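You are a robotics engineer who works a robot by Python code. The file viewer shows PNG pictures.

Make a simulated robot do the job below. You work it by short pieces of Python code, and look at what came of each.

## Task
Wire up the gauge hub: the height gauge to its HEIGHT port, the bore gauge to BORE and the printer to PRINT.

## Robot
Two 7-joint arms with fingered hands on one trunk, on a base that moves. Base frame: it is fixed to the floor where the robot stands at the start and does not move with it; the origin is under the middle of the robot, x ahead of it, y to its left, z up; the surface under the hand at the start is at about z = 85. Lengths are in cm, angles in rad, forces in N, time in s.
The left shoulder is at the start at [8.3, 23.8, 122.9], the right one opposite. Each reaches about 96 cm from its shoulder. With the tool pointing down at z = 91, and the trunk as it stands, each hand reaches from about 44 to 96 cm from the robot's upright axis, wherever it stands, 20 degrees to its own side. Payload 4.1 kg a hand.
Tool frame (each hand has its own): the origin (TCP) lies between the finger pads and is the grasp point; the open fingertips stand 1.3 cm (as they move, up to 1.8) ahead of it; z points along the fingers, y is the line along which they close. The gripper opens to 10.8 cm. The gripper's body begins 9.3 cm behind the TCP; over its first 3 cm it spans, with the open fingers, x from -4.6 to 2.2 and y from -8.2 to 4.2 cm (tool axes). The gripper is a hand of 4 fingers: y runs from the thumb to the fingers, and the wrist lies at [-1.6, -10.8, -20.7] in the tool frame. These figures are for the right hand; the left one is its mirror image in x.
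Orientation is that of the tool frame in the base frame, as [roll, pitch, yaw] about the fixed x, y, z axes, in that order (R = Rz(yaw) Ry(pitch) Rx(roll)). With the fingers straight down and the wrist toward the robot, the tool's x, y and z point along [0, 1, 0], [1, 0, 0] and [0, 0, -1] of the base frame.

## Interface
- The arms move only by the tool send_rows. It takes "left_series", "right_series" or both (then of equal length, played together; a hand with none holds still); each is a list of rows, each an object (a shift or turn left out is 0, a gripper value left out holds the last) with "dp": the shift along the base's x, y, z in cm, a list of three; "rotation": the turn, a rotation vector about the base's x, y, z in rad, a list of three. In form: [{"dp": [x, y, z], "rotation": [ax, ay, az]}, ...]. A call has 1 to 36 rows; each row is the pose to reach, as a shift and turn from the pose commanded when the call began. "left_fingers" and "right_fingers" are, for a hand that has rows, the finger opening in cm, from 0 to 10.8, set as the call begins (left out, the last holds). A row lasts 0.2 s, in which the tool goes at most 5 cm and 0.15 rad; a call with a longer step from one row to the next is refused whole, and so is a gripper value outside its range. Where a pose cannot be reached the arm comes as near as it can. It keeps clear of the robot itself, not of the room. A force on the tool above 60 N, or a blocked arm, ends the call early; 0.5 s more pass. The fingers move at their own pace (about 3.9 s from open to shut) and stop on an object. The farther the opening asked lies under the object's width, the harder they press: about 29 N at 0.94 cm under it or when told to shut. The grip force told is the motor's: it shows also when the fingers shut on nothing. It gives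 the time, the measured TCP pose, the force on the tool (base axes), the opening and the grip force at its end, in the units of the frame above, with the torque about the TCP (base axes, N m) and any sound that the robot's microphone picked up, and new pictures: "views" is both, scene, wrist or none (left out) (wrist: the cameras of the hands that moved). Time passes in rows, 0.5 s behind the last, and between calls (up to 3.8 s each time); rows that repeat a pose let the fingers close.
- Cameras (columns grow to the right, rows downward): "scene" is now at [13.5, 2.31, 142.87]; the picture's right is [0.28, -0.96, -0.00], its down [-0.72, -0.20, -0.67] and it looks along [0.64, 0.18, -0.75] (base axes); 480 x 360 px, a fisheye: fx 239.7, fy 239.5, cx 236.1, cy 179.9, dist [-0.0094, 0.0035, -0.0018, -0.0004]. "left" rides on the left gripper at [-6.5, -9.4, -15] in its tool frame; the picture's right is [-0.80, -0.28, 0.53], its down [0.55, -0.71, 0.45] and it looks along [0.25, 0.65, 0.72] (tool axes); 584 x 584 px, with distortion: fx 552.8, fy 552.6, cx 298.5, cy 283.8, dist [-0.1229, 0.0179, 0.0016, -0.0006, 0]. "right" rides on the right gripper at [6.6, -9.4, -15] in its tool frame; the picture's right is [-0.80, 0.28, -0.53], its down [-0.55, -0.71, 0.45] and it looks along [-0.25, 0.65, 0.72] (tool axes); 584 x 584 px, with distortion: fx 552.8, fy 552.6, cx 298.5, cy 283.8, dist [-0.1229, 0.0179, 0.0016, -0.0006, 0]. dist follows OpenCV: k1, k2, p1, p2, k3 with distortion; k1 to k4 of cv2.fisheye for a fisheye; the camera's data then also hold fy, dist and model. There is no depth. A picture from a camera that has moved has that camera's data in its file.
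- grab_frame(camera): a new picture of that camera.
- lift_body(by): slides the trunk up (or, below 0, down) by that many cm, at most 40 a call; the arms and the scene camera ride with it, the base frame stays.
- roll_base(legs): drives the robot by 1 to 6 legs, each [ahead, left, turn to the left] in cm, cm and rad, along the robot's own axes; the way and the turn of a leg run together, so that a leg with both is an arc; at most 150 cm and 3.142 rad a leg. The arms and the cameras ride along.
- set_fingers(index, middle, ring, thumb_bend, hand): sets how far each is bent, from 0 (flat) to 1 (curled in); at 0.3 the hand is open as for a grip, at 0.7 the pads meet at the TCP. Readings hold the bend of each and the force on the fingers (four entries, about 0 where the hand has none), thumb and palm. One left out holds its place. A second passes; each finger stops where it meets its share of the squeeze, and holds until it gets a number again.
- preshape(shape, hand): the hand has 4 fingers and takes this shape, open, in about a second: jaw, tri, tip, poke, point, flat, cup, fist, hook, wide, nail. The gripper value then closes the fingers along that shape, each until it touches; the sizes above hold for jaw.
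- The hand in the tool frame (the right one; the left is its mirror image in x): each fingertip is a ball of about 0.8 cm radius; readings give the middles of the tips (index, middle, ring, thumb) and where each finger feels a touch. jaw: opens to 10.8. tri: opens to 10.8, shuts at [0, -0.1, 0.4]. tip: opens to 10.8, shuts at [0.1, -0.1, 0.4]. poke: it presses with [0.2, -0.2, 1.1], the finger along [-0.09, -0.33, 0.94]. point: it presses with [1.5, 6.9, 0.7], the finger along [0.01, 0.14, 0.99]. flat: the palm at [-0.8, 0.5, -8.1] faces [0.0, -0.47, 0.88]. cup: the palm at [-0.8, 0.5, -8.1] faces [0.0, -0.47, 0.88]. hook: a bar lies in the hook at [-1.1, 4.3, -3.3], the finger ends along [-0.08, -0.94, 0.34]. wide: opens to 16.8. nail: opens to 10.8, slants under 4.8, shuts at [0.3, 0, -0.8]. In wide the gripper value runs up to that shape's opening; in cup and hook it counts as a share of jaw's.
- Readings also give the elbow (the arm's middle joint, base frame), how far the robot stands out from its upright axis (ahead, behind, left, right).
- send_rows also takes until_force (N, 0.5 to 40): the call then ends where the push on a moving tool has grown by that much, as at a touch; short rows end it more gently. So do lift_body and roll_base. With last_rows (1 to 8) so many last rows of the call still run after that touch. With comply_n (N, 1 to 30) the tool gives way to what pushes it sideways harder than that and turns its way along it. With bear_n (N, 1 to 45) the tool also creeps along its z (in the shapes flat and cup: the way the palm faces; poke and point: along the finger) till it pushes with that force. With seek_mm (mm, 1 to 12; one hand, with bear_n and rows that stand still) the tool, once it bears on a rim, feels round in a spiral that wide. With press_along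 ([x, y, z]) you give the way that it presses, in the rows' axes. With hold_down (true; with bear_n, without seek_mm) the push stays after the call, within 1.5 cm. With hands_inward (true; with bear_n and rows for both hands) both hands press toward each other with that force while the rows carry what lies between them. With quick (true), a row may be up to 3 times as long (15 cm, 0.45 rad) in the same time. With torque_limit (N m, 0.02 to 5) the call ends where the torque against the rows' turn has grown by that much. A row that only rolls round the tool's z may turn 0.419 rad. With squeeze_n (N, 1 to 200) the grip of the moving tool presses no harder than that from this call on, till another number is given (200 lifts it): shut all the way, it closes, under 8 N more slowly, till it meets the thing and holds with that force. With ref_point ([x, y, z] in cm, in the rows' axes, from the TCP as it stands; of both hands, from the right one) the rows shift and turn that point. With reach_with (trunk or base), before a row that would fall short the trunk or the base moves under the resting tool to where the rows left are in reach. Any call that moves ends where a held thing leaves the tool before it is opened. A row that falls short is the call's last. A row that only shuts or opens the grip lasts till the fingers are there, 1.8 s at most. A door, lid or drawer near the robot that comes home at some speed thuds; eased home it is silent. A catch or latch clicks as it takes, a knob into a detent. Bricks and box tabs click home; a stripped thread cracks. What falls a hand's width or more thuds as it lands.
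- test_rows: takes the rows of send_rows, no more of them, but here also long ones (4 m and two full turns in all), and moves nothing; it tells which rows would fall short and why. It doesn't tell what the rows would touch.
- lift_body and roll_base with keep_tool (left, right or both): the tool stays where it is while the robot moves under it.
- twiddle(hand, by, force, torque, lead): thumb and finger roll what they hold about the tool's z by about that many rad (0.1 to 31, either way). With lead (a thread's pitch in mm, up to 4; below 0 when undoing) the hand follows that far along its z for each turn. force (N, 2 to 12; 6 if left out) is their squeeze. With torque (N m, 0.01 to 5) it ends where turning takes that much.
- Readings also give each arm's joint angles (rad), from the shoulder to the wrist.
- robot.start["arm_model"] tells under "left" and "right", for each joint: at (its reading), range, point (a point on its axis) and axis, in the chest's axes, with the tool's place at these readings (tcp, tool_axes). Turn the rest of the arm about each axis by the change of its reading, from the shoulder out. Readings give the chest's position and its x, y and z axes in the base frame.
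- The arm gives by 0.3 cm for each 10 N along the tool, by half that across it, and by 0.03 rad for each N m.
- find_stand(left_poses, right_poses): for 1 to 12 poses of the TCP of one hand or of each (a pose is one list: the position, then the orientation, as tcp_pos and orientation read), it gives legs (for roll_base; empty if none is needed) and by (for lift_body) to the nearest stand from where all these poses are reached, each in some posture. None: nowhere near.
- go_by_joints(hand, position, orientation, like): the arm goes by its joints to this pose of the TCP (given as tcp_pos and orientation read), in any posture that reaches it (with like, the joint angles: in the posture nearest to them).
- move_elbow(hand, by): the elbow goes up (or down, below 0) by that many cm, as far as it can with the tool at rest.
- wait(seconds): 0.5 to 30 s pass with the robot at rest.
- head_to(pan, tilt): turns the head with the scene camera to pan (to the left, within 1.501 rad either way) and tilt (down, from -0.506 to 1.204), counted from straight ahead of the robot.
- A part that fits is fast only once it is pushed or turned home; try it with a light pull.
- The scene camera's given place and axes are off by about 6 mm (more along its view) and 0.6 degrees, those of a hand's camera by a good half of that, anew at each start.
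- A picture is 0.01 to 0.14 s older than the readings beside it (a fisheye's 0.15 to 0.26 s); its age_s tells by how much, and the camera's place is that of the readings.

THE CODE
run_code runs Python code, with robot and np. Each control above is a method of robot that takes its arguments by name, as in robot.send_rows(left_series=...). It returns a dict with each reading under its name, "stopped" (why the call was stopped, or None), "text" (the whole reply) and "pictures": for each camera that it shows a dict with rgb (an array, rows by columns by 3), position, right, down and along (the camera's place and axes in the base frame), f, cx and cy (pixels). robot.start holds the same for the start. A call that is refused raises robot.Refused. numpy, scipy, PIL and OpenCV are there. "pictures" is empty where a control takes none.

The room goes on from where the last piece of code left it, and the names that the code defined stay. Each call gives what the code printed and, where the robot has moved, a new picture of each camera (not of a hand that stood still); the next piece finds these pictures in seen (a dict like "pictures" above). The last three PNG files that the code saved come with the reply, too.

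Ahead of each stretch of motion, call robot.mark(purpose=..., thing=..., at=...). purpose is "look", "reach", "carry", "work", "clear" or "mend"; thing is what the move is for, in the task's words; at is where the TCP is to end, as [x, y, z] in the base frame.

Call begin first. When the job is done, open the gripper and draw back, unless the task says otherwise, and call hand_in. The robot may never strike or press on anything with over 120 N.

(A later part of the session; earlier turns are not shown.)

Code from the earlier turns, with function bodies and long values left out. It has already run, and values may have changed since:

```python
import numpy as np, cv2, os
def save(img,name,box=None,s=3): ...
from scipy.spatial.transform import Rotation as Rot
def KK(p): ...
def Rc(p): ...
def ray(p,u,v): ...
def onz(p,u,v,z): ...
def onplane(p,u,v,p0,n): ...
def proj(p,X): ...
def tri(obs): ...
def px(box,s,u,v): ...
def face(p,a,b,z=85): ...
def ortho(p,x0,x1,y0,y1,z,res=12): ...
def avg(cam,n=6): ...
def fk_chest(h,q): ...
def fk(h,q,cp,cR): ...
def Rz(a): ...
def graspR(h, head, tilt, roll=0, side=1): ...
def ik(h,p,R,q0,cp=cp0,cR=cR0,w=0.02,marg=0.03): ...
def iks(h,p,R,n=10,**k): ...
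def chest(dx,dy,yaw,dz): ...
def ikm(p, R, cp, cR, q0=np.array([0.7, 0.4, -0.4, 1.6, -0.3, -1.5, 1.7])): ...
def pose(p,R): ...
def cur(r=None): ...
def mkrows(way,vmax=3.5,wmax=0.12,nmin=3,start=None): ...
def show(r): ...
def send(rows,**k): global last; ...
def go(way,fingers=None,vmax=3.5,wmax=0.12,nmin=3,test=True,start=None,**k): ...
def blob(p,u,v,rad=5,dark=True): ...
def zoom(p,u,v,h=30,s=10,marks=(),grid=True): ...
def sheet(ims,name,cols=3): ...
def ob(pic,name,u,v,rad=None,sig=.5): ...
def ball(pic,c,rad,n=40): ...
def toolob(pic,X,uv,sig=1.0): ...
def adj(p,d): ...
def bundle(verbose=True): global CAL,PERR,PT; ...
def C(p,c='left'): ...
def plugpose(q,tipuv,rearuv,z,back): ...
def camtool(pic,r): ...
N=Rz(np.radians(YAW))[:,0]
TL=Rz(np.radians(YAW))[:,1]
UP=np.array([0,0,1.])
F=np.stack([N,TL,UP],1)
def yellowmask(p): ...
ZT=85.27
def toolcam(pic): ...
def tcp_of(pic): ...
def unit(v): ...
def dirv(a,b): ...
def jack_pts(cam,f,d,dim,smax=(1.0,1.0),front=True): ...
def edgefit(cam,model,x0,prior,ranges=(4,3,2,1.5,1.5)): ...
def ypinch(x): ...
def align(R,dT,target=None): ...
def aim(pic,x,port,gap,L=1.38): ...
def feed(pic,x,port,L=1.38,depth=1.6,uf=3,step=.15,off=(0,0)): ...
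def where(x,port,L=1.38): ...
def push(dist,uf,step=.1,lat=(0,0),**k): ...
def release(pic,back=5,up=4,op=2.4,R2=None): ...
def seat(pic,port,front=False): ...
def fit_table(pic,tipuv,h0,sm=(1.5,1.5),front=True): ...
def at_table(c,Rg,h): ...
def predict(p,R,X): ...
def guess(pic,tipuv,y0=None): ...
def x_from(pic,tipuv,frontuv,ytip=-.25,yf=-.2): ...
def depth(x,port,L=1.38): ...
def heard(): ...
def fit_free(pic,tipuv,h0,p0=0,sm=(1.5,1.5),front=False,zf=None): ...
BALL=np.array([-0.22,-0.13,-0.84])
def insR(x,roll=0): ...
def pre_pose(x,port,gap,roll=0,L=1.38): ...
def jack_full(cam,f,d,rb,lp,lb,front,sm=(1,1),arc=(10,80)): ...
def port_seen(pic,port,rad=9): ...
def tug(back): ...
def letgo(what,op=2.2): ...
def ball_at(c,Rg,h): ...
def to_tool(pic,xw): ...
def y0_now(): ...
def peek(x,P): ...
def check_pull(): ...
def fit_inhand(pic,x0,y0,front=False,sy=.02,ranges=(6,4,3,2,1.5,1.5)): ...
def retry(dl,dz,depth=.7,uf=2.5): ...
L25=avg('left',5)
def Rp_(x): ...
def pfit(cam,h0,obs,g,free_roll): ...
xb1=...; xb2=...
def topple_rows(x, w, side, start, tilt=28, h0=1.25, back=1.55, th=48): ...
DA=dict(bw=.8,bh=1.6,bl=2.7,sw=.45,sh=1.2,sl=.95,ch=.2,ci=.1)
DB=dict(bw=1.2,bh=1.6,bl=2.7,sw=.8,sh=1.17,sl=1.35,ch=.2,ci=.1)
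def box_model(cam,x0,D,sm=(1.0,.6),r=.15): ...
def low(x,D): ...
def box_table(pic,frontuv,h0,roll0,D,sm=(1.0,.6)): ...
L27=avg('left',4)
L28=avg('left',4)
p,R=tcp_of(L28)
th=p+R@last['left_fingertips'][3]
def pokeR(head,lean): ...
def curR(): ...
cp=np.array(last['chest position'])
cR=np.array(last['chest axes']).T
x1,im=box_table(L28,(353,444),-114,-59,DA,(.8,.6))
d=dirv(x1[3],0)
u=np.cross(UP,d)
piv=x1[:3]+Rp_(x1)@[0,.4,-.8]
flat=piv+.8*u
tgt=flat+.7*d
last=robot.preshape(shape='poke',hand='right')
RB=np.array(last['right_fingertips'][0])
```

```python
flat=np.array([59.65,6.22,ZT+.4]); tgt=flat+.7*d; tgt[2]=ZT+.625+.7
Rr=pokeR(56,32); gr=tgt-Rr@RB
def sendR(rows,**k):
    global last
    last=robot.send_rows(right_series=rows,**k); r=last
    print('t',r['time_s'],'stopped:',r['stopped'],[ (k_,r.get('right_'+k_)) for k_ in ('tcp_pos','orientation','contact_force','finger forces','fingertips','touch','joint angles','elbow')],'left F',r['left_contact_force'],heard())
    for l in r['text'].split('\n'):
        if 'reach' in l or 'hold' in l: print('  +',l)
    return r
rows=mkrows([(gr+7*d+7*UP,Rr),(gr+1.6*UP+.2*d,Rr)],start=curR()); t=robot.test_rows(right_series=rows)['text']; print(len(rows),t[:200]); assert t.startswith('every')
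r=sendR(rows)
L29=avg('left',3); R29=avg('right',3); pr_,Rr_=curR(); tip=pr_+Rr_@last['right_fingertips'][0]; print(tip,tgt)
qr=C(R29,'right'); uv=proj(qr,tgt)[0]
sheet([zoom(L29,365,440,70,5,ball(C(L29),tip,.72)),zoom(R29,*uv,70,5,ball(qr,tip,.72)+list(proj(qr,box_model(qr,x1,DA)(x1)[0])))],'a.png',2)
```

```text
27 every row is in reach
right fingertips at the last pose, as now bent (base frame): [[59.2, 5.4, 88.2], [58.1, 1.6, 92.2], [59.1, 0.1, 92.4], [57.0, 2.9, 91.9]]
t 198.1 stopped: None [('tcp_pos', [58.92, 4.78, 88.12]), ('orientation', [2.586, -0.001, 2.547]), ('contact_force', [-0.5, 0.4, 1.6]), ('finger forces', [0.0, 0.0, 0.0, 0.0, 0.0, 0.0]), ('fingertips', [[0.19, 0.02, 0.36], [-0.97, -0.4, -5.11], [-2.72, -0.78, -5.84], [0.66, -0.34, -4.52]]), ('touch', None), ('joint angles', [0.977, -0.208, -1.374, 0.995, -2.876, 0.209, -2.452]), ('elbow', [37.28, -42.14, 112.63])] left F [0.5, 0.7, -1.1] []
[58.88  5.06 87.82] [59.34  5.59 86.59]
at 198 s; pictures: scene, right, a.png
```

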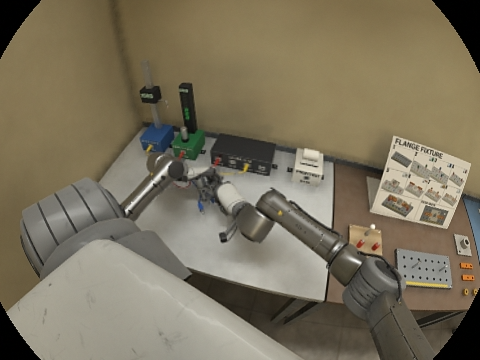

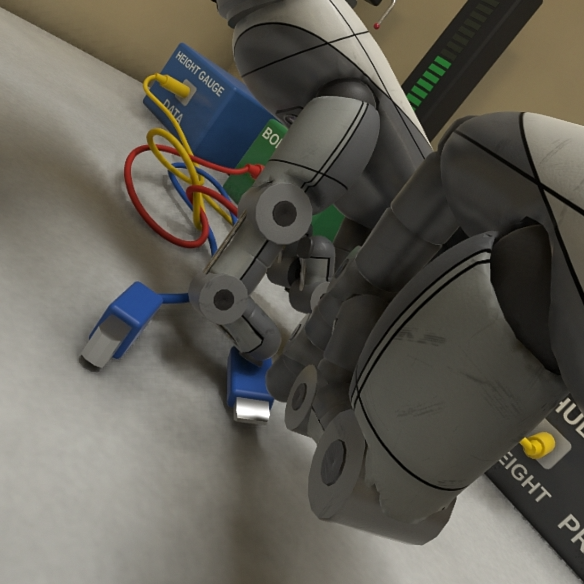

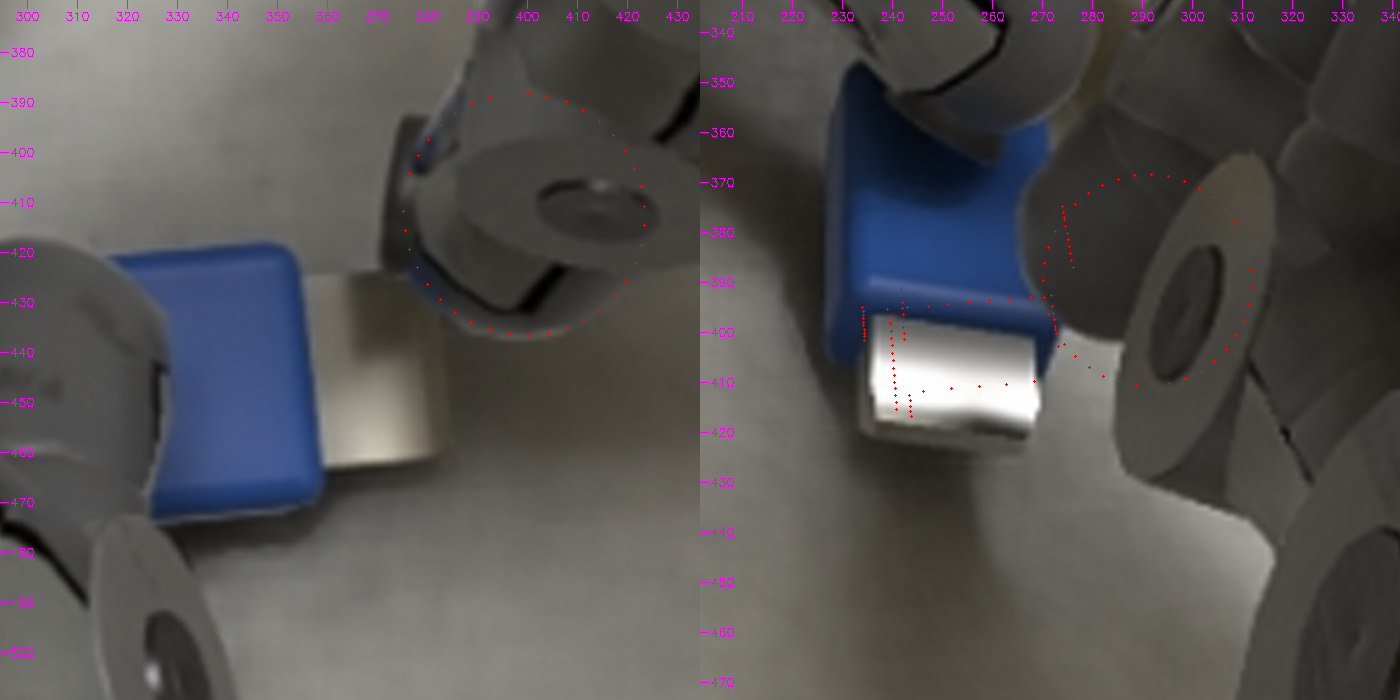

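```python
dxy=(np.array([59.31,5.6,0])-tip)*[1,1,0]
robot.mark(purpose='work',thing="the printer cable's thin plug (hold it flat)",at=(pr_+dxy-1.4*UP).tolist())
sendR([dict(dp=(dxy*a-b*UP).tolist()) for a,b in ((.5,.1),(.9,.35),(1,.7),(1,1.0),(1,1.15))])
sendR([dict(dp=[0,0,0])]*6,bear_n=2.5,press_along=[0,0,-1],hold_down=True)
L30=avg('left',3); R30=avg('right',3); pr_,Rr_=curR(); tip=pr_+Rr_@last['right_fingertips'][0]; print(tip)
sheet([zoom(L30,345,440,70,5),zoom(R30,265,370,70,5)],'a.png',2)
```

```text
t 199.4 stopped: None [('tcp_pos', [59.4, 5.14, 87.25]), ('orientation', [2.587, 0.0, 2.545]), ('contact_force', [-0.5, 0.1, -0.4]), ('finger forces', [0.1, 0.0, 0.0, 0.0, 0.0, 0.0]), ('fingertips', [[0.19, 0.02, 0.36], [-0.97, -0.4, -5.11], [-2.72, -0.78, -5.84], [0.66, -0.34, -4.52]]), ('touch', None), ('joint angles', [0.963, -0.241, -1.365, 0.895, -2.777, 0.145, -2.578]), ('elbow', [36.77, -41.43, 112.44])] left F [-0.3, 0.1, -0.3] []
t 200.9 stopped: None [('tcp_pos', [59.38, 5.12, 86.8]), ('orientation', [2.586, -0.001, 2.546]), ('contact_force', [0.3, -1.0, 0.3]), ('finger forces', [0.8, 0.0, 0.0, 0.0, 0.0, 0.0]), ('fingertips', [[0.19, 0.02, 0.36], [-0.97, -0.4, -5.11], [-2.72, -0.78, -5.84], [0.66, -0.34, -4.52]]), ('touch', [[0.66, 0.36, 1.16], None, None, None]), ('joint angles', [0.958, -0.246, -1.37, 0.878, -2.782, 0.131, -2.576]), ('elbow', [36.66, -40.91, 112.38])] left F [-0.5, 0.6, 0.3] []
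[59.34  5.4  86.5 ]
at 201 s; pictures: scene, right, a.png
```

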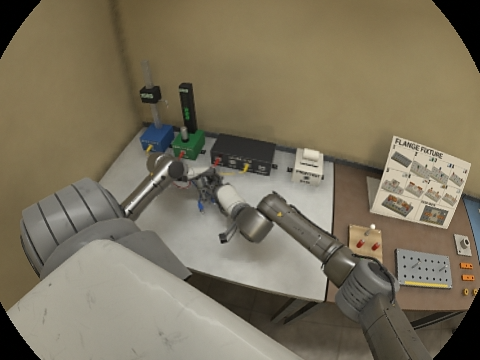

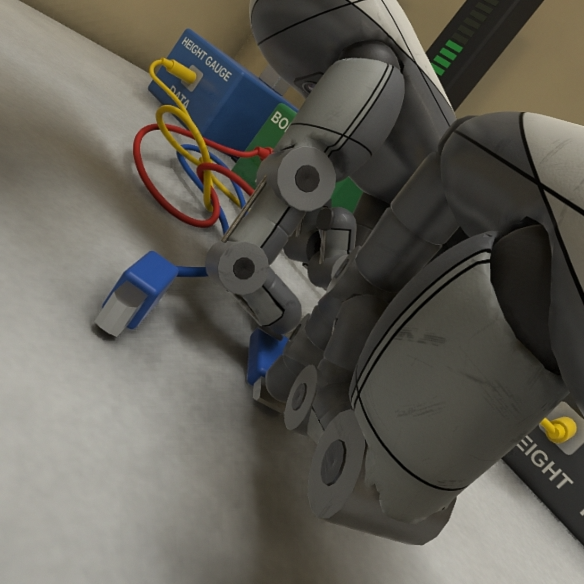

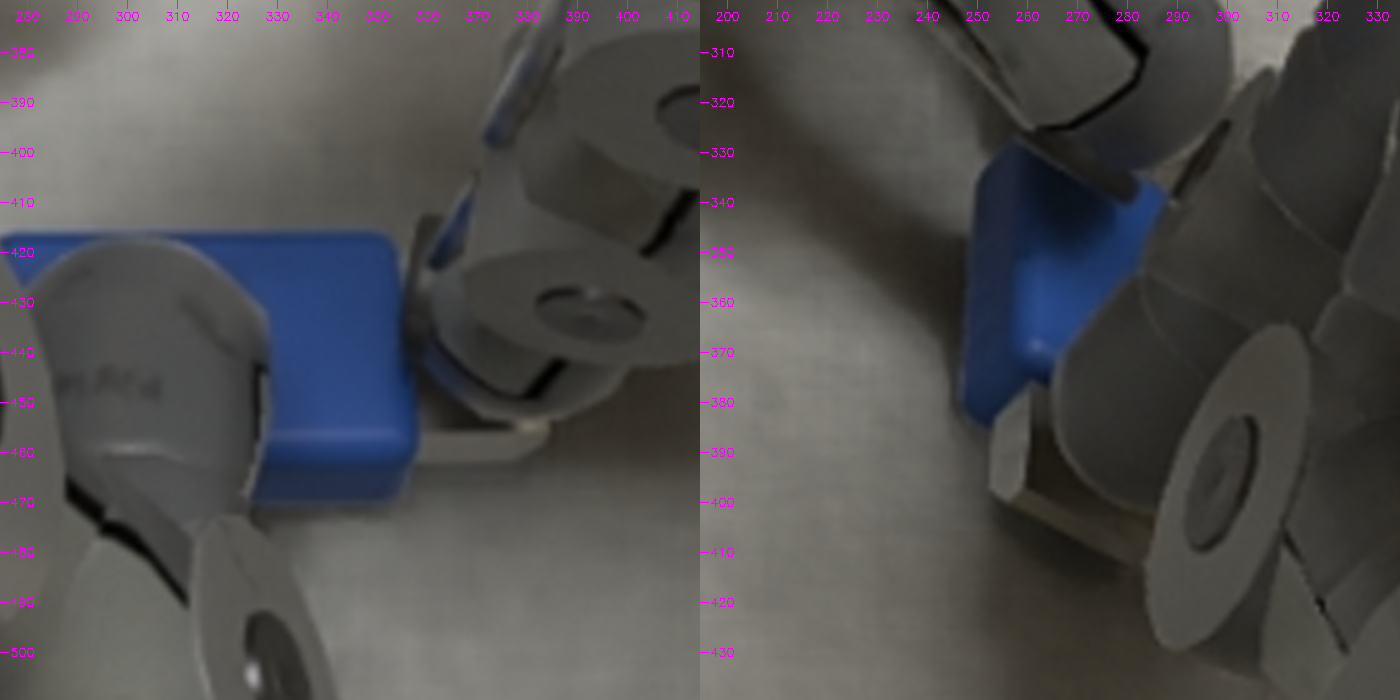

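```python
FA=dict(bw=1.6,bh=.8,bl=2.7,sw=1.2,sh=.45,sl=.9,ch=.22,ci=.1); FB=dict(bw=1.6,bh=1.2,bl=2.7,sw=1.17,sh=.8,sl=1.3,ch=.2,ci=.1)
def box_table(pic,frontuv,h0,roll0,D,sm=(1.0,.6),sp=.03,sr=1,p0=0):
    cam=C(pic); x0=np.r_[0,0,0,np.radians(h0),np.radians(p0),np.radians(roll0)]; x0[:3]=onz(cam,*frontuv,ZT-low(x0,D))
    x,mk,e=edgefit(cam,box_model(cam,x0,D,sm),x0,lambda x:np.r_[(low(x,D)-ZT)/.01,(x[4]-x0[4])/sp,(x[5]-x0[5])/sr],ranges=(5,4,3,2,1.5,1.5))
    print('front',x[:3],np.degrees(x[3:6]),e); return x,zoom(pic,*np.mean(mk,0),45,6,mk)
x1,im=box_table(L30,(355,443),-117,0,FA,(2,.9),sp=.02,sr=.02,p0=-3)
d=dirv(x1[3],0); c=x1[:3]-1.8*d; Rg=graspR('left',np.degrees(x1[3])+1,30,1.0); st=tcp_of(L30); g1=ball_at(c,Rg,.35); print(g1-st[0])
robot.mark(purpose='reach',thing="the printer cable's thin plug",at=(g1-.35*UP).tolist())
rows=mkrows([(ball_at(c,Rg,1.35),Rg),(g1,Rg)],vmax=.8,wmax=.08,start=st); t=robot.test_rows(left_series=rows)['text']; print(t[:200]); assert t.startswith('every')
r=send(rows,left_fingers=2.25)
r=send([dict(dp=[0,0,0])]*5,bear_n=4)
La=avg('left',3); Ra=avg('right',3); sheet([cv2.resize(im,(560,560)),zoom(La,325,385,70,4),zoom(Ra,260,360,70,4)],'a.png',3)
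```

```text
front [59.66  6.17 85.68] [-118.27   -5.52   -0.83] 0.480246781205433
[-1.16  0.52 -1.26]
every row is in reach
left fingertips at the last pose, as now bent (base frame): [[62.5, 6.8, 86.2], [61.7, 10.8, 89.4], [62.2, 12.7, 89.3], [58.8, 9.0, 86.2]]
t 202.8 stopped: None
  tcp_pos [60.51, 7.69, 85.34];  orientation [3.129, 0.526, 1.09];  contact_force [0.6, -0.7, -0.2];  moment [0.02, 0.05, -0.02];  grip_width 2.27;  grasp_force 0.0;  finger forces [0.1, 0.0, 0.1, 0.1, 0.0, 0.0];  fingertips [[-0.21, 1.95, -0.61], [1.04, -0.52, -5.11], [2.7, -0.73, -5.96], [-0.02, -2.04, -0.96]];  joint angles [-0.223, 0.675, 0.237, 1.789, 1.36, -1.159, -0.215];  elbow [21.73, 22.09, 105.67];
  + right_still pressing with: 2.5
  + right_touch: [[0.5, 0.81, 1.29], -, -, -]
  + left joints allow a turn about the tool's z of: [2.793, -2.967]
t 204.3 stopped: None
  tcp_pos [60.43, 7.36, 85.2];  orientation [3.131, 0.523, 1.093];  contact_force [0.1, 0.0, 2.5];  moment [0.05, 0.03, 0.02];  grip_width 2.32;  grasp_force 0.1;  finger forces [0.9, 0.2, 0.0, 0.1, 1.8, 0.0];  fingertips [[-0.15, 1.85, -0.81], [1.04, -0.52, -5.11], [2.7, -0.73, -5.96], [0.0, -1.9, -0.9]];  joint angles [-0.223, 0.672, 0.232, 1.787, 1.354, -1.154, -0.216];  elbow [21.46, 22.07, 105.23];
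  + left_mean force: [0.36, 0.4, 2.36]
  + left_touch: [[0.33, 1.54, 0.03], -, -, [0.43, -1.3, -0.11]]
  + right_mean force: [0.12, -0.14, 0.79]
  + right_still pressing with: 2.5
  + right_touch: [[0.43, 0.34, 1.18], -, -, -]
  + left joints allow a turn about the tool's z of: [2.793, -2.967]
at 204 s; pictures: scene, left, a.png
```

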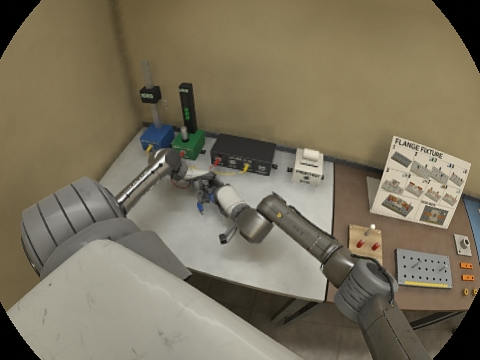

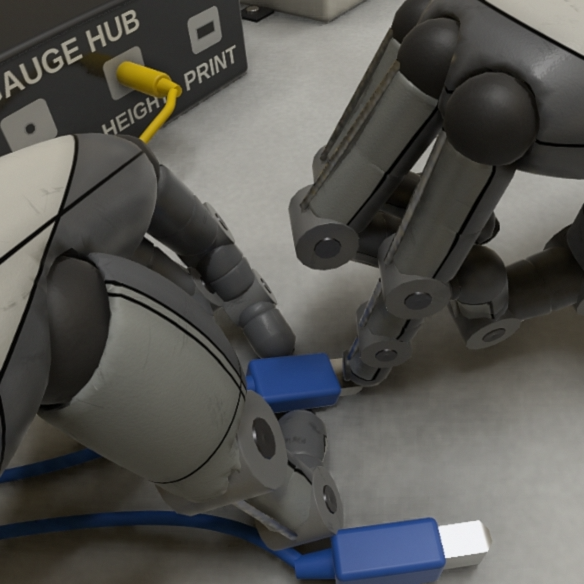

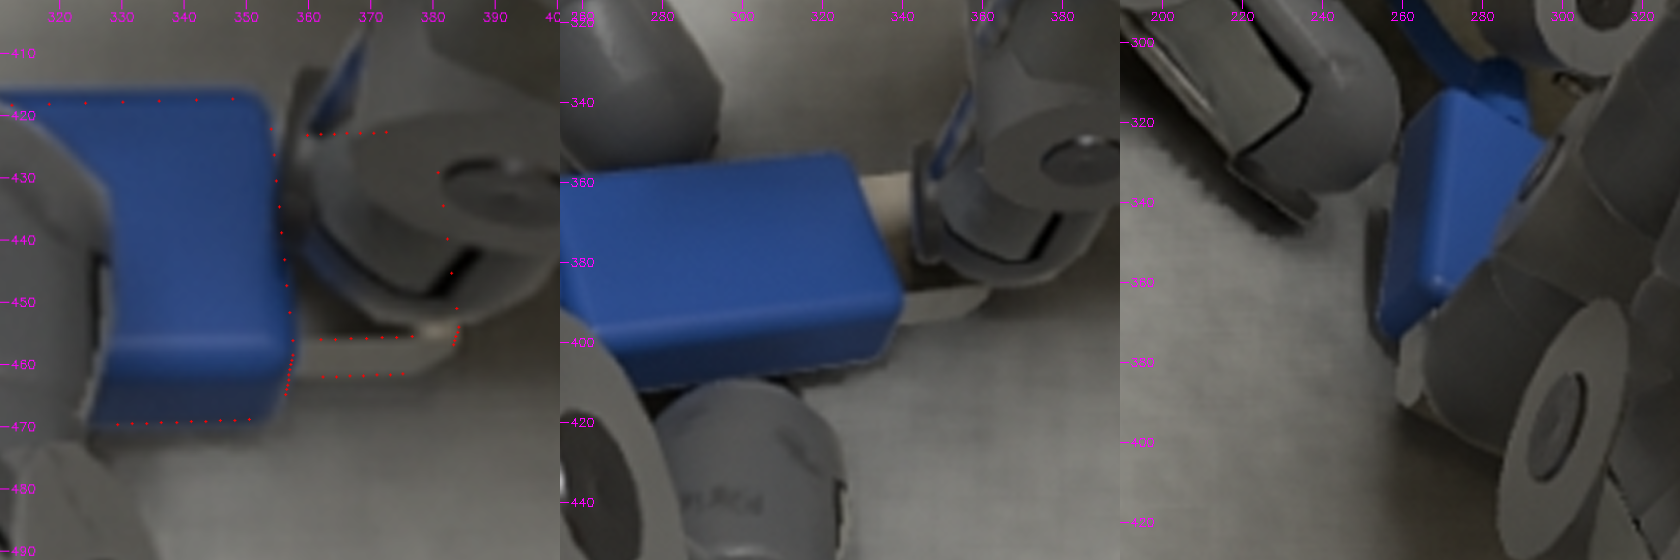

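```python
def box_to_tool(pic,xw):
    p,R=tcp_of(pic); f=R.T@(xw[:3]-p); A=R.T@Rp_(xw); print('ball in plug frame',A.T@(BALL-f),'pinch axis in plug frame',A.T@[0,1,0]); return f,A
x1,im=box_table(La,(334,381),-117,0,FA,(2,.9),sp=.1,sr=.02,p0=-13); f,A=box_to_tool(La,x1); b=A.T@(BALL-f)
mv=dirv(x1[3],0)*(-1.8-b[0])-np.cross(UP,d)*b[1]; print(mv)
r=send([dict(dp=(mv*s).tolist()) for s in (.8,1,1,1,1,1)],left_fingers=0,squeeze_n=8,bear_n=2.5)
L31=avg('left',3); Ra=avg('right',3); sheet([cv2.resize(im,(560,560)),zoom(L31,325,385,70,4),zoom(Ra,260,360,70,4)],'a.png',3)
```

```text
front [59.84  6.57 85.66] [-116.43  -19.58    0.99] 0.4359975422408214
ball in plug frame [-1.34 -0.12 -0.12] pinch axis in plug frame [ 0.01  1.   -0.  ]
[0.31 0.35 0.  ]
t 206.0 stopped: None
  tcp_pos [60.77, 7.77, 85.03];  orientation [3.13, 0.525, 1.092];  contact_force [0.1, -0.3, 2.5];  moment [0.02, -0.02, 0.01];  grip_width 1.5;  grasp_force 7.9;  finger forces [7.1, 0.0, 0.0, 0.1, 8.1, 0.0];  fingertips [[-0.19, 1.3, -0.83], [0.83, -0.43, -6.07], [2.71, -0.61, -7.01], [-0.07, -1.48, -0.96]];  joint angles [-0.216, 0.675, 0.234, 1.772, 1.363, -1.157, -0.227];  elbow [21.84, 22.07, 105.41];
  + left_mean force: [-0.42, -0.74, 3.4]
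  + left_touch: [[-0.15, 0.78, -0.73], -, -, [0.04, -1.07, -0.75]]
  + right_mean force: [-0.65, -0.78, 2.44]
  + right_still pressing with: 2.5
  + right_touch: [[0.5, 0.28, 1.19], -, -, -]
  + left joints allow a turn about the tool's z of: [2.793, -2.967]
at 206 s; pictures: scene, left, a.png
```

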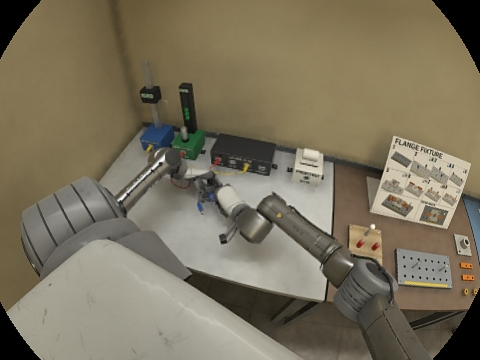

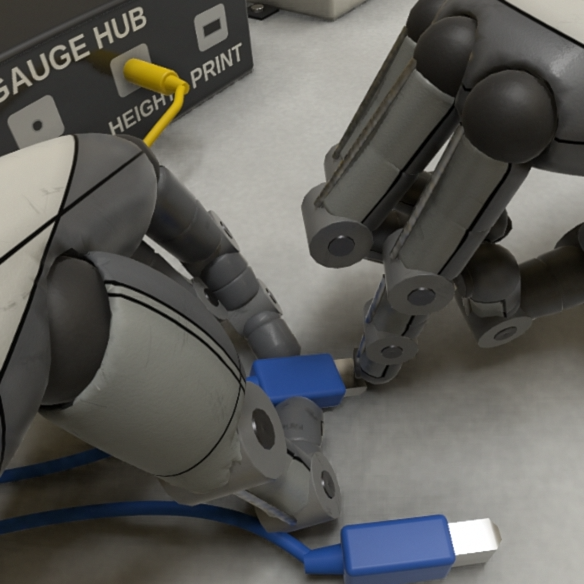

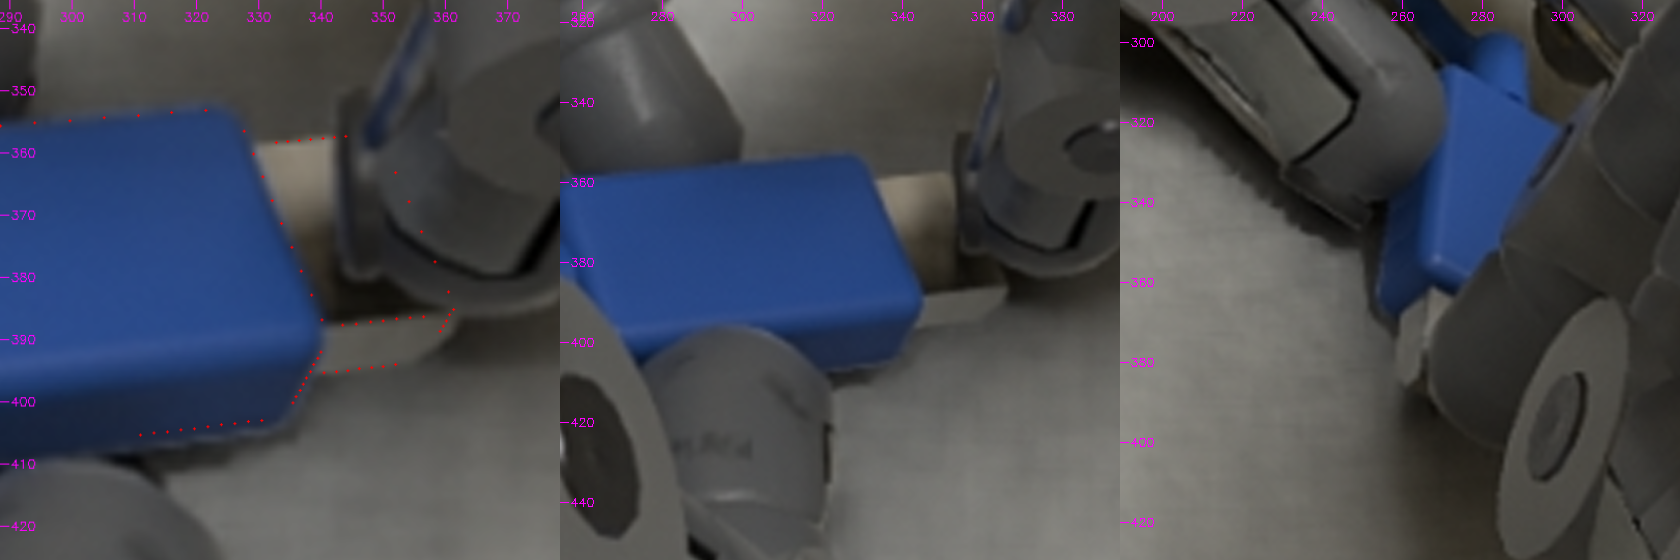

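```python
x1,im=box_table(L31,(339,383),-117,0,FA,(1,.4),sp=.1,sr=.03,p0=-19); f,A=box_to_tool(L31,x1)
pr_,Rr_=curR(); park=np.array([45,-47,113.]); Rpark=pokeR(20,10)
rows=mkrows([(pr_+2*UP+1*d,Rr_),(pr_+8*UP+9*d,Rr_),(park,Rpark)],start=(pr_,Rr_)); t=robot.test_rows(right_series=rows)['text']; print(len(rows),t[:200]); assert t.startswith('every')
robot.mark(purpose='clear',thing="the printer cable's thin plug (right hand lets go)",at=park.tolist())
r=sendR(rows)
L32=avg('left',4)
def box_inhand(pic,f,A,D,y0,sm=(1,.45),sy=.03,ranges=(5,4,3,2,1.5,1.5)):
    tc=toolcam(pic); M=A.T@Rc(tc); cam=dict(tc,position=A.T@(tc['position']-f),right=M[:,0],down=M[:,1],along=M[:,2])
    def ypin(x):
        f2=f+A@x[:3]; d2=A@Rp_(x)[:,0]; return (f2+d2*((BALL-f2)@d2))[1]
    x0=np.zeros(6); k=(y0-ypin(x0))/9.2; x0[:3]=-cam['position']*k
    x,mk,e=edgefit(cam,box_model(cam,x0,D,sm),x0,lambda x:np.r_[(ypin(x)-y0)/sy,x[3:6]/.15],ranges)
    f2=f+A@x[:3]; A2=A@Rp_(x); print('front',f2,'change ypr',np.degrees(x[3:6]),'axis',A2[:,0],'pinch axis in plug',A2.T@[0,1,0],'ball',A2.T@(BALL-f2),'rms %.2f'%e)
    return f2,A2,zoom(pic,*np.mean(mk,0),45,6,mk)
fA,AA,im2=box_inhand(L32,f,A,FA,y0_now()); sheet([im,im2],'a.png',2)
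```

```text
front [59.92  6.78 85.67] [-115.25  -21.4     1.68] 0.5074275153988993
ball in plug frame [-1.42 -0.   -0.26] pinch axis in plug frame [ 0.03  1.   -0.01]
24 every row is in reach
right fingertips at the last pose, as now bent (base frame): [[45.2, -46.7, 112.7], [44.2, -48.3, 117.9], [44.3, -50.1, 118.6], [43.9, -46.8, 117.3]]
t 212.0 stopped: None [('tcp_pos', [45.01, -47.0, 113.01]), ('orientation', [2.968, -0.001, 1.926]), ('contact_force', [0.3, 0.3, 0.0]), ('finger forces', [0.1, 0.0, 0.1, 0.0, 0.0, 0.1]), ('fingertips', [[0.32, -0.12, 0.3], [-0.97, -0.4, -5.11], [-2.72, -0.78, -5.84], [0.66, -0.34, -4.52]]), ('touch', None), ('joint angles', [0.883, 1.119, -0.75, 2.445, -2.203, 1.197, -2.32]), ('elbow', [19.96, -84.04, 128.07])] left F [-0.3, 0.9, 4.2] []
front [-1.41 -0.3  -0.14] change ypr [-1.8   2.64 -1.01] axis [-0.66 -0.01  0.75] pinch axis in plug [-0.01  1.    0.01] ball [-1.31  0.16 -0.43] rms 0.33
at 212 s; pictures: scene, right, a.png
```

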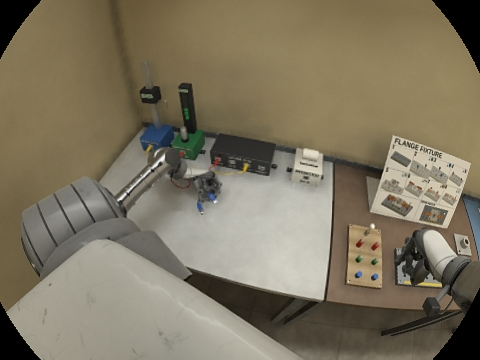

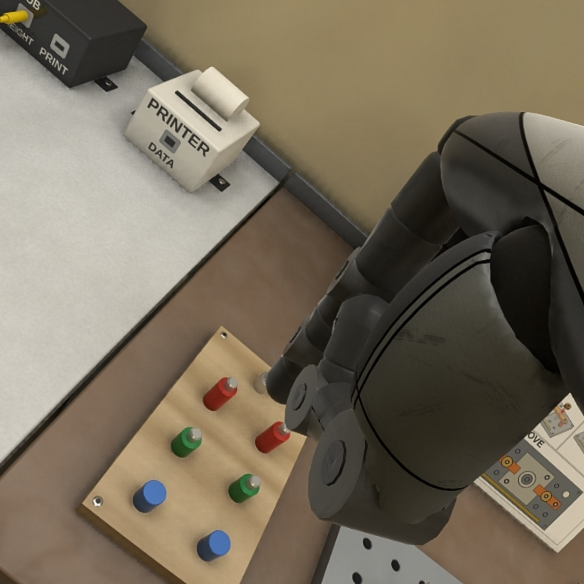

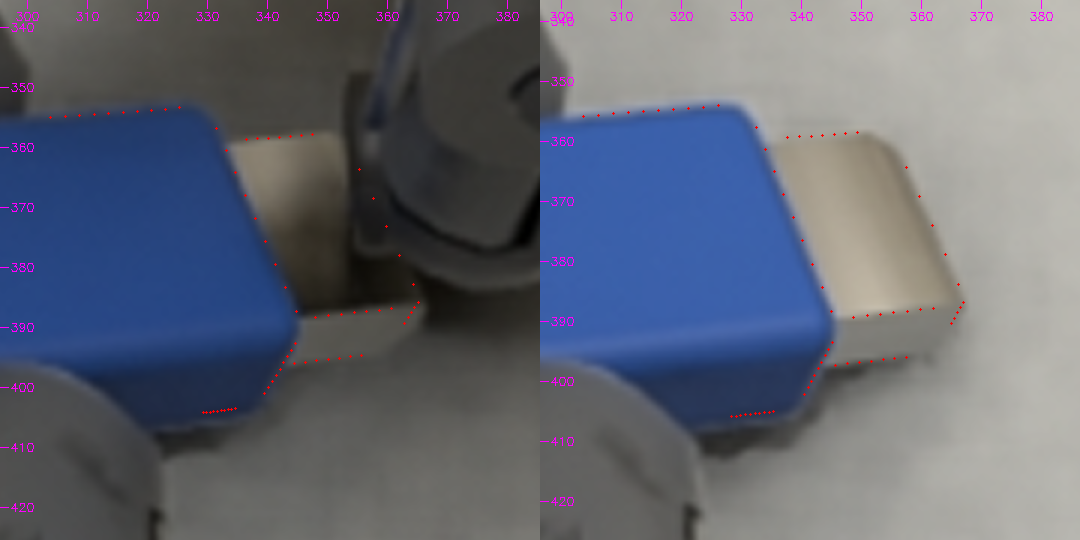

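```python
fA,AA,im2=box_inhand(L32,fA,AA,FA,-.1)
def box_pose(f,A,D,port,gap):
    R2=F@A.T; return port-(gap+D['sl'])*N-R2@f,R2
PP=PT['PRINT'].copy(); st=tcp_of(L32); g_=box_pose(fA,AA,FA,PP,1.3)
way=[(st[0]+1.8*UP,st[1]),(np.array([63,1,90]),graspR('left',-85,36,1)),(np.array([69,-5,90]),graspR('left',-20,46,1)),(g_[0]-1.8*N+.2*UP,Rz(-.05)@g_[1]),g_]
rows=mkrows(way,vmax=1.8,wmax=.115,start=st); t=robot.test_rows(left_series=rows)['text']; print(len(rows),t[:300]); assert t.startswith('every')
robot.mark(purpose='carry',thing="the printer's cable to the PRINT port",at=(g_[0]+2.2*N).tolist())
r=send(rows,left_fingers=0,squeeze_n=12)
L33=avg('left',5); fA2,AA2,im=box_inhand(L33,fA,AA,FA,-.1)
uv=proj(C(L33),PP)[0]; sheet([im2,im,zoom(L33,*uv,45,6,[uv])],'a.png',3)
```

```text
front [-1.35 -0.19  0.03] change ypr [ 0.11 -0.18  1.03] axis [-0.66 -0.    0.75] pinch axis in plug [-0.    1.   -0.01] ball [-1.4   0.05 -0.28] rms 0.43
29 every row is in reach
left fingertips at the last pose, as now bent (base frame): [[75.2, -2.6, 88.6], [70.5, -5.0, 91.5], [68.9, -5.5, 90.6], [75.5, -5.4, 88.6]]
t 218.3 stopped: None
  tcp_pos [75.72, -3.91, 88.11];  orientation [-3.14, 0.852, -2.972];  contact_force [0.5, 0.1, -0.2];  moment [0.03, 0.0, -0.04];  grip_width 1.33;  grasp_force 5.4;  finger forces [5.1, 0.0, 0.0, 0.1, 4.7, 0.1];  fingertips [[-0.25, 1.31, -0.75], [0.95, -0.18, -6.38], [2.7, -0.52, -7.02], [-0.14, -1.54, -0.86]];  joint angles [0.199, 0.012, -0.091, 1.405, -0.974, -1.435, 2.55];  elbow [29.58, -6.14, 97.61];
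  + left_touch: [[-0.22, 0.79, -0.81], -, -, [-0.09, -0.85, -0.92]]
  + left joints allow a turn about the tool's z of: [4.189, -1.047]
front [-1.37 -0.33  0.02] change ypr [-3.8   2.26  0.64] axis [-0.68 -0.07  0.73] pinch axis in plug [-0.07  1.   -0.02] ball [-1.43  0.1  -0.25] rms 0.55
at 218 s; pictures: scene, left, a.png
```

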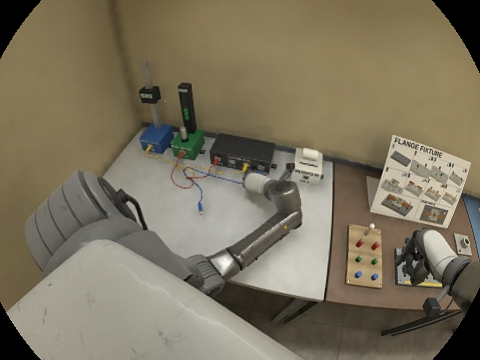

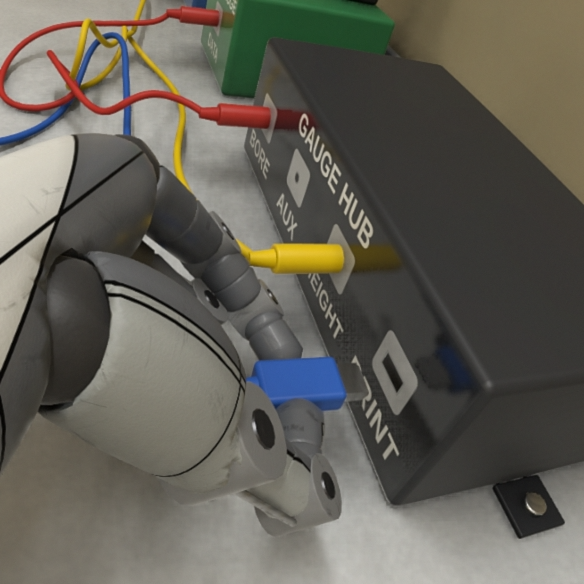

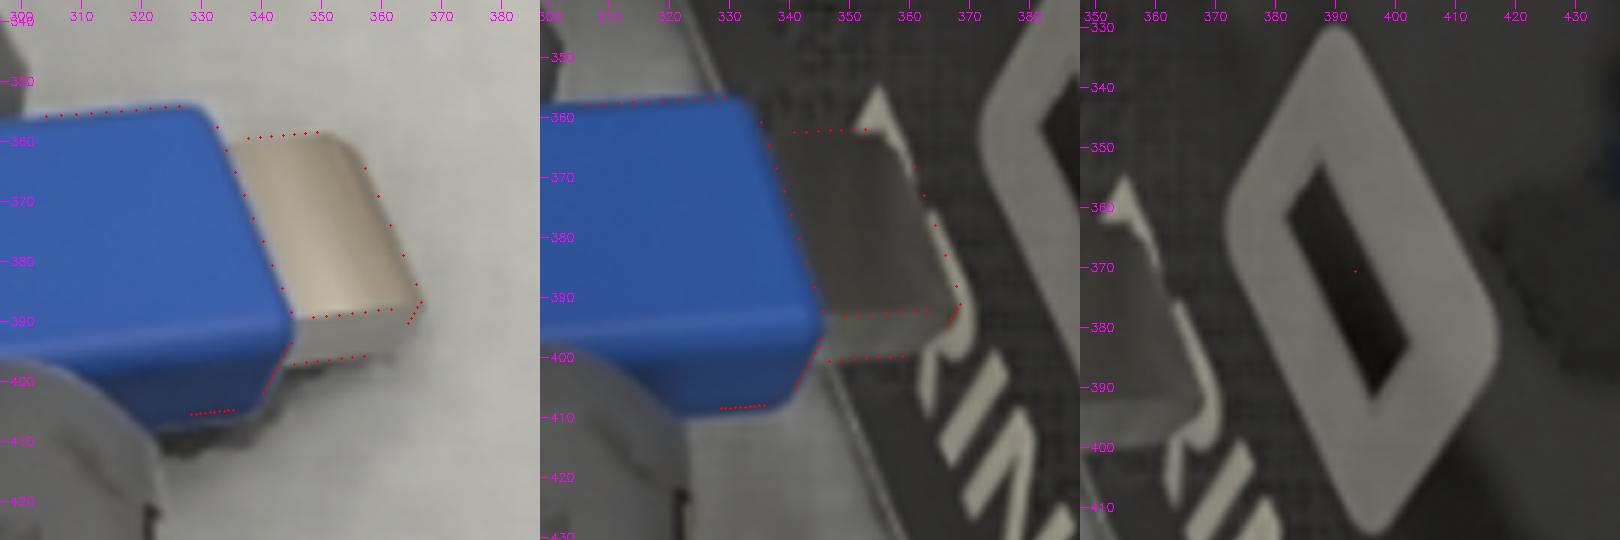

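```python
def dims_fit(pic,x0,D,sm,r=.12):
    cam=C(pic); m=box_model(cam,x0,D,sm,r); keys=('bw','bh','sw','sh','sl'); mk_=lambda x:dict(D,**dict(zip(keys,x[6:])))
    g=np.array([D[k] for k in keys])
    x,mk,e=edgefit(cam,lambda x:m(x[:6],mk_(x)),np.r_[x0[:6],g],lambda x:np.r_[(low(x,mk_(x))-ZT)/.01,x[4]/.003,x[5]/.003,(x[6:]-g)/.1],ranges=(3,2,1.5,1.5))
    print(x[:3],np.degrees(x[3:6]),x[6:].round(3).tolist(),e); return zoom(pic,*np.mean(mk,0),45,6,mk)
i1=dims_fit(L25,xb1[:6],DA,(2.4,2.4),.15); i2=dims_fit(L25,xb2[:6],DB,(2.4,2.4),.15)
FA.update(bw=1.64,bh=.87)
fA,AA,im2=box_inhand(L32,fA,AA,FA,-.13,ranges=(3,2,1.5,1.5))
fA2,AA2,im=box_inhand(L33,fA2,AA2,FA,-.13,sm=(2.2,.45),ranges=(3,2,1.5,1.5))
sheet([i1,i2,im2,im],'a.png',2)
P=port_seen(L33,PP,23); p,R=tcp_of(L33); print('tip',F.T@(p+R@(fA2+FA['sl']*AA2[:,0])-P),'rot',np.degrees(Rot.from_matrix(F.T@R@AA2).as_rotvec()))
```

```text
[57.77  7.04 86.15] [-102.74   -0.04   -0.01] [0.806, 1.755, 0.458, 1.401, 0.872] 0.28512934685326685
[54.27  8.63 86.12] [-129.     -0.01   -0.01] [1.237, 1.707, 0.807, 1.168, 1.225] 0.19406806201926755
front [-1.34 -0.2   0.03] change ypr [-0.46  2.93 -0.99] axis [-0.69 -0.01  0.72] pinch axis in plug [-0.01  1.    0.01] ball [-1.41  0.05 -0.2 ] rms 0.41
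front [-1.31 -0.25  0.15] change ypr [ 0.51  0.06 -1.11] axis [-0.69 -0.06  0.73] pinch axis in plug [-0.06  1.    0.  ] ball [-1.47  0.03 -0.11] rms 0.21
hole seen off by [-0.04 -0.04 -0.05]
tip [-1.15 -0.09 -0.14] rot [-0.12 -2.25 -3.68]
at 218 s; pictures: a.png
```

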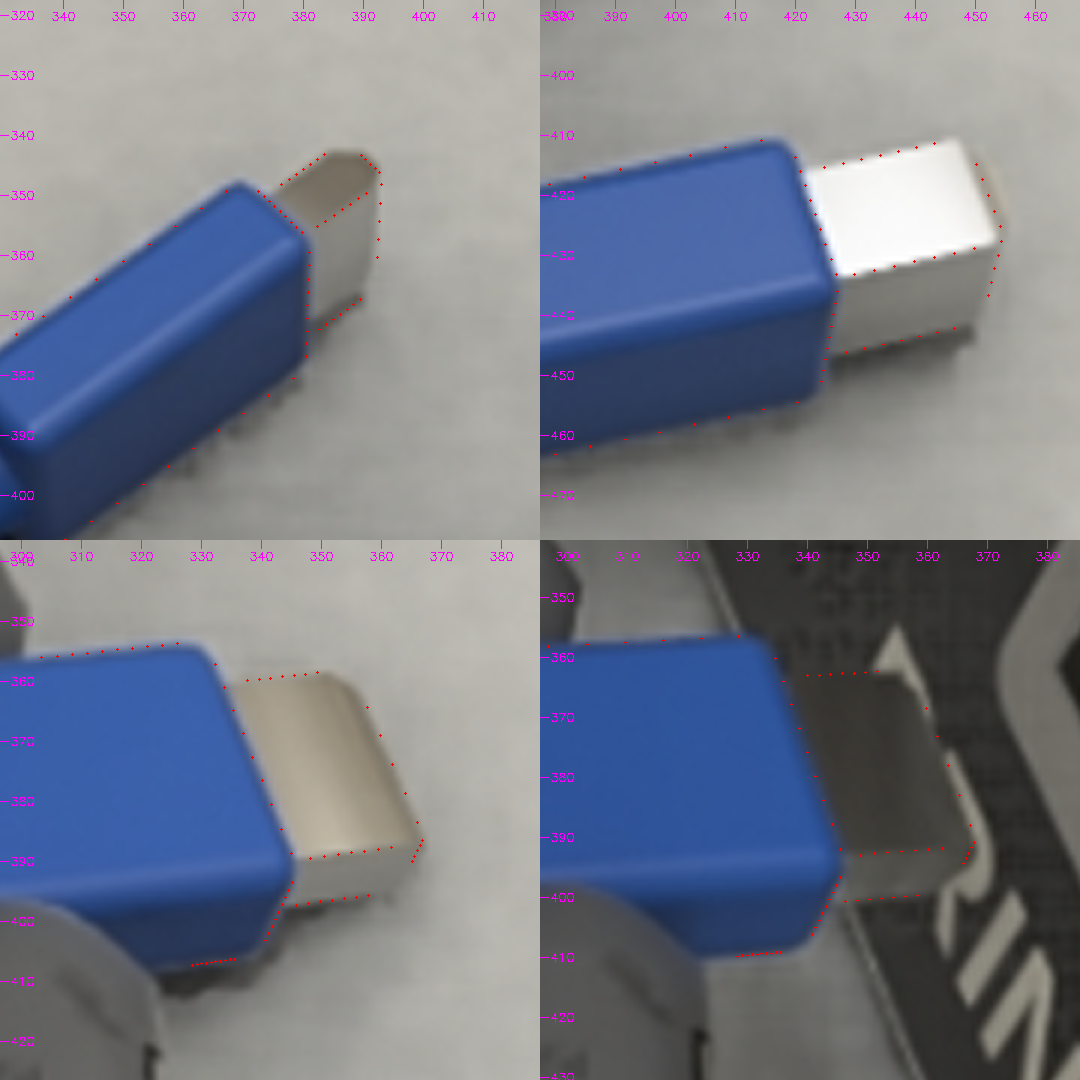

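```python
robot.mark(purpose='work',thing="the blue plug into the PRINT port",at=(p+2.1*N).tolist())
g_=box_pose(fA2,AA2,FA,P,.15)
r=go([(g_[0]-.45*N,g_[1]),g_],vmax=.4,wmax=.04,start=(p,R))
L34=avg('left',5); fA3,AA3,im=box_inhand(L34,fA2,AA2,FA,-.13,sm=(2.2,.45),ranges=(3,2,1.5,1.5))
def plate_seen(pic,port,w=2.4,h=2.0,free=False):
    cam=C(pic)
    def m(x):
        P=[];Tn=[]
        for s in (1,-1):
            for t in np.linspace(-.65,.65,9):
                P+=[x[:3]+s*x[3]/2*TL+t*x[4]/2*UP,x[:3]+t*x[3]/2*TL+s*x[4]/2*UP]; Tn+=[UP,TL]
        return np.array(P),np.array(Tn),np.ones(len(P))
    v=unit(port-cam['position'])
    x,mk,e=edgefit(cam,m,np.r_[port,w,h],lambda x:np.r_[(x[:3]-port)@v/(.005 if free else .05),(x[3:]-[w,h])/(.5 if free else .002)],ranges=(5,4,3,2,1.5))
    print('plate off',F.T@(x[:3]-port),x[3:],e); return x,mk
xp,_=plate_seen(L33,P,2.45,2.1,True); PW=xp[3:]; xp,mk=plate_seen(L34,xp[:3],*PW); P=xp[:3]
p,R=tcp_of(L34); print('tip',F.T@(p+R@(fA3+FA['sl']*AA3[:,0])-P),'rot',np.degrees(Rot.from_matrix(F.T@R@AA3).as_rotvec()))
sheet([im,zoom(L34,360,378,45,6,mk)],'a.png',2)
```

```text
5 rows
t 220.6 stopped: None
  tcp_pos [76.78, -3.79, 88.12];  orientation [-3.139, 0.813, -2.902];  contact_force [0.0, -0.2, -0.2];  moment [-0.01, 0.03, 0.02];  grip_width 1.23;  grasp_force 5.9;  finger forces [4.8, 0.0, 0.0, 0.0, 4.6, 0.1];  fingertips [[-0.25, 1.31, -0.75], [0.95, -0.18, -6.38], [2.7, -0.52, -7.02], [-0.01, -1.61, -0.91]];  joint angles [0.265, -0.002, -0.051, 1.344, -0.963, -1.494, 2.548];  elbow [31.96, -7.52, 98.3];
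  + left_touch: [[-0.21, 0.87, -0.65], -, -, [-0.08, -0.82, -0.87]]
  + left joints allow a turn about the tool's z of: [4.189, -1.047]
front [-1.32 -0.27  0.13] change ypr [0.07 1.11 0.56] axis [-0.7  -0.06  0.71] pinch axis in plug [-0.06  1.   -0.01] ball [-1.47  0.05 -0.11] rms 0.36
plate off [0.02 0.01 0.02] [2.4  2.06] 0.09726787583742494
plate off [-0.01 -0.15 -0.  ] [2.4  2.06] 0.1840737724950658
tip [-0.21  0.02  0.05] rot [ 0.36 -1.06  0.19]
at 221 s; pictures: scene, left, a.png
```

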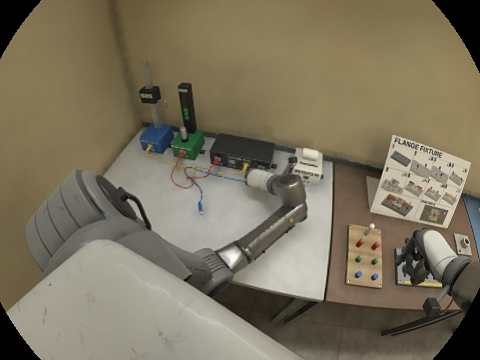

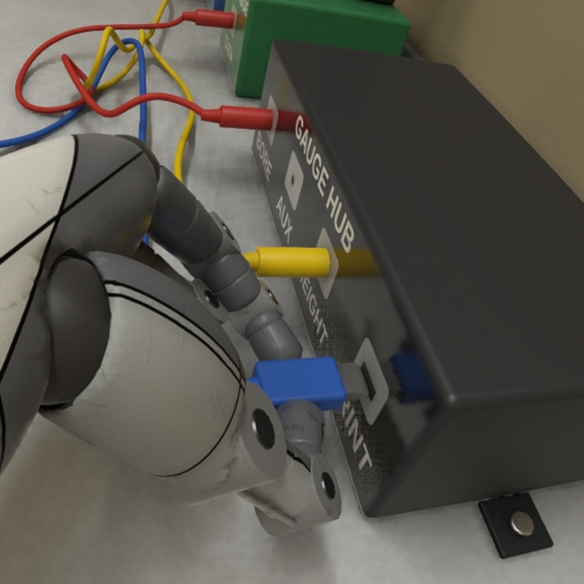

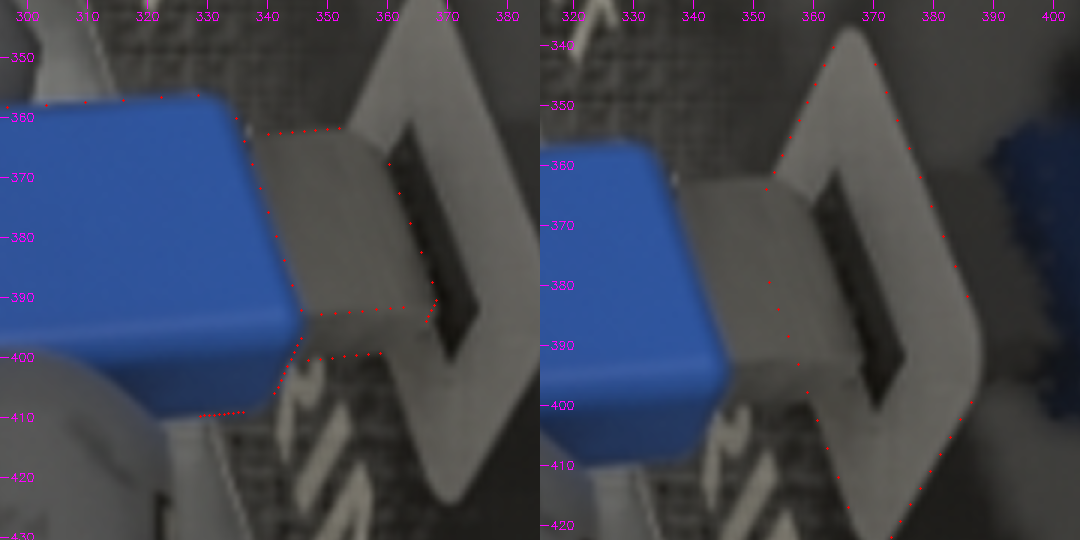

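```python
r=push(0.9,3,step=.1)
La=avg('left',3); p,R=tcp_of(La); print('tip',F.T@(p+R@(fA3+FA['sl']*AA3[:,0])-P))
sheet([zoom(L34,335,380,60,6),zoom(La,335,380,60,6)],'a.png',2)
```

```text
t 222.5 stopped: stopped in row 6 (left hand): the force on the tool changed by as much as was asked; the commanded pose now lies on the row's line, as far along as the tool got
  tcp_pos [77.17, -3.72, 88.19];  orientation [-3.139, 0.813, -2.902];  contact_force [-0.9, 0.6, -0.8];  moment [0.0, 0.0, -0.01];  grip_width 1.42;  grasp_force 10.0;  finger forces [8.3, 0.0, 0.1, 0.0, 8.0, 0.0];  fingertips [[-0.29, 1.36, -0.79], [0.91, -0.16, -6.43], [2.71, -0.52, -7.05], [-0.12, -1.51, -0.93]];  joint angles [0.272, 0.002, -0.047, 1.333, -0.962, -1.491, 2.55];  elbow [31.97, -7.58, 98.33];
  + left_touch: [[-0.31, 0.83, -0.87], -, -, [-0.1, -0.87, -0.87]]
  + left joints allow a turn about the tool's z of: [4.189, -1.047]
  + stopped in row 6 (left hand): the force on the tool changed by as much as was asked; the commanded pose now lies on the row's line, as far along as the tool got
tip [ 0.14  0.19 -0.07]
at 223 s; pictures: scene, left, a.png
```

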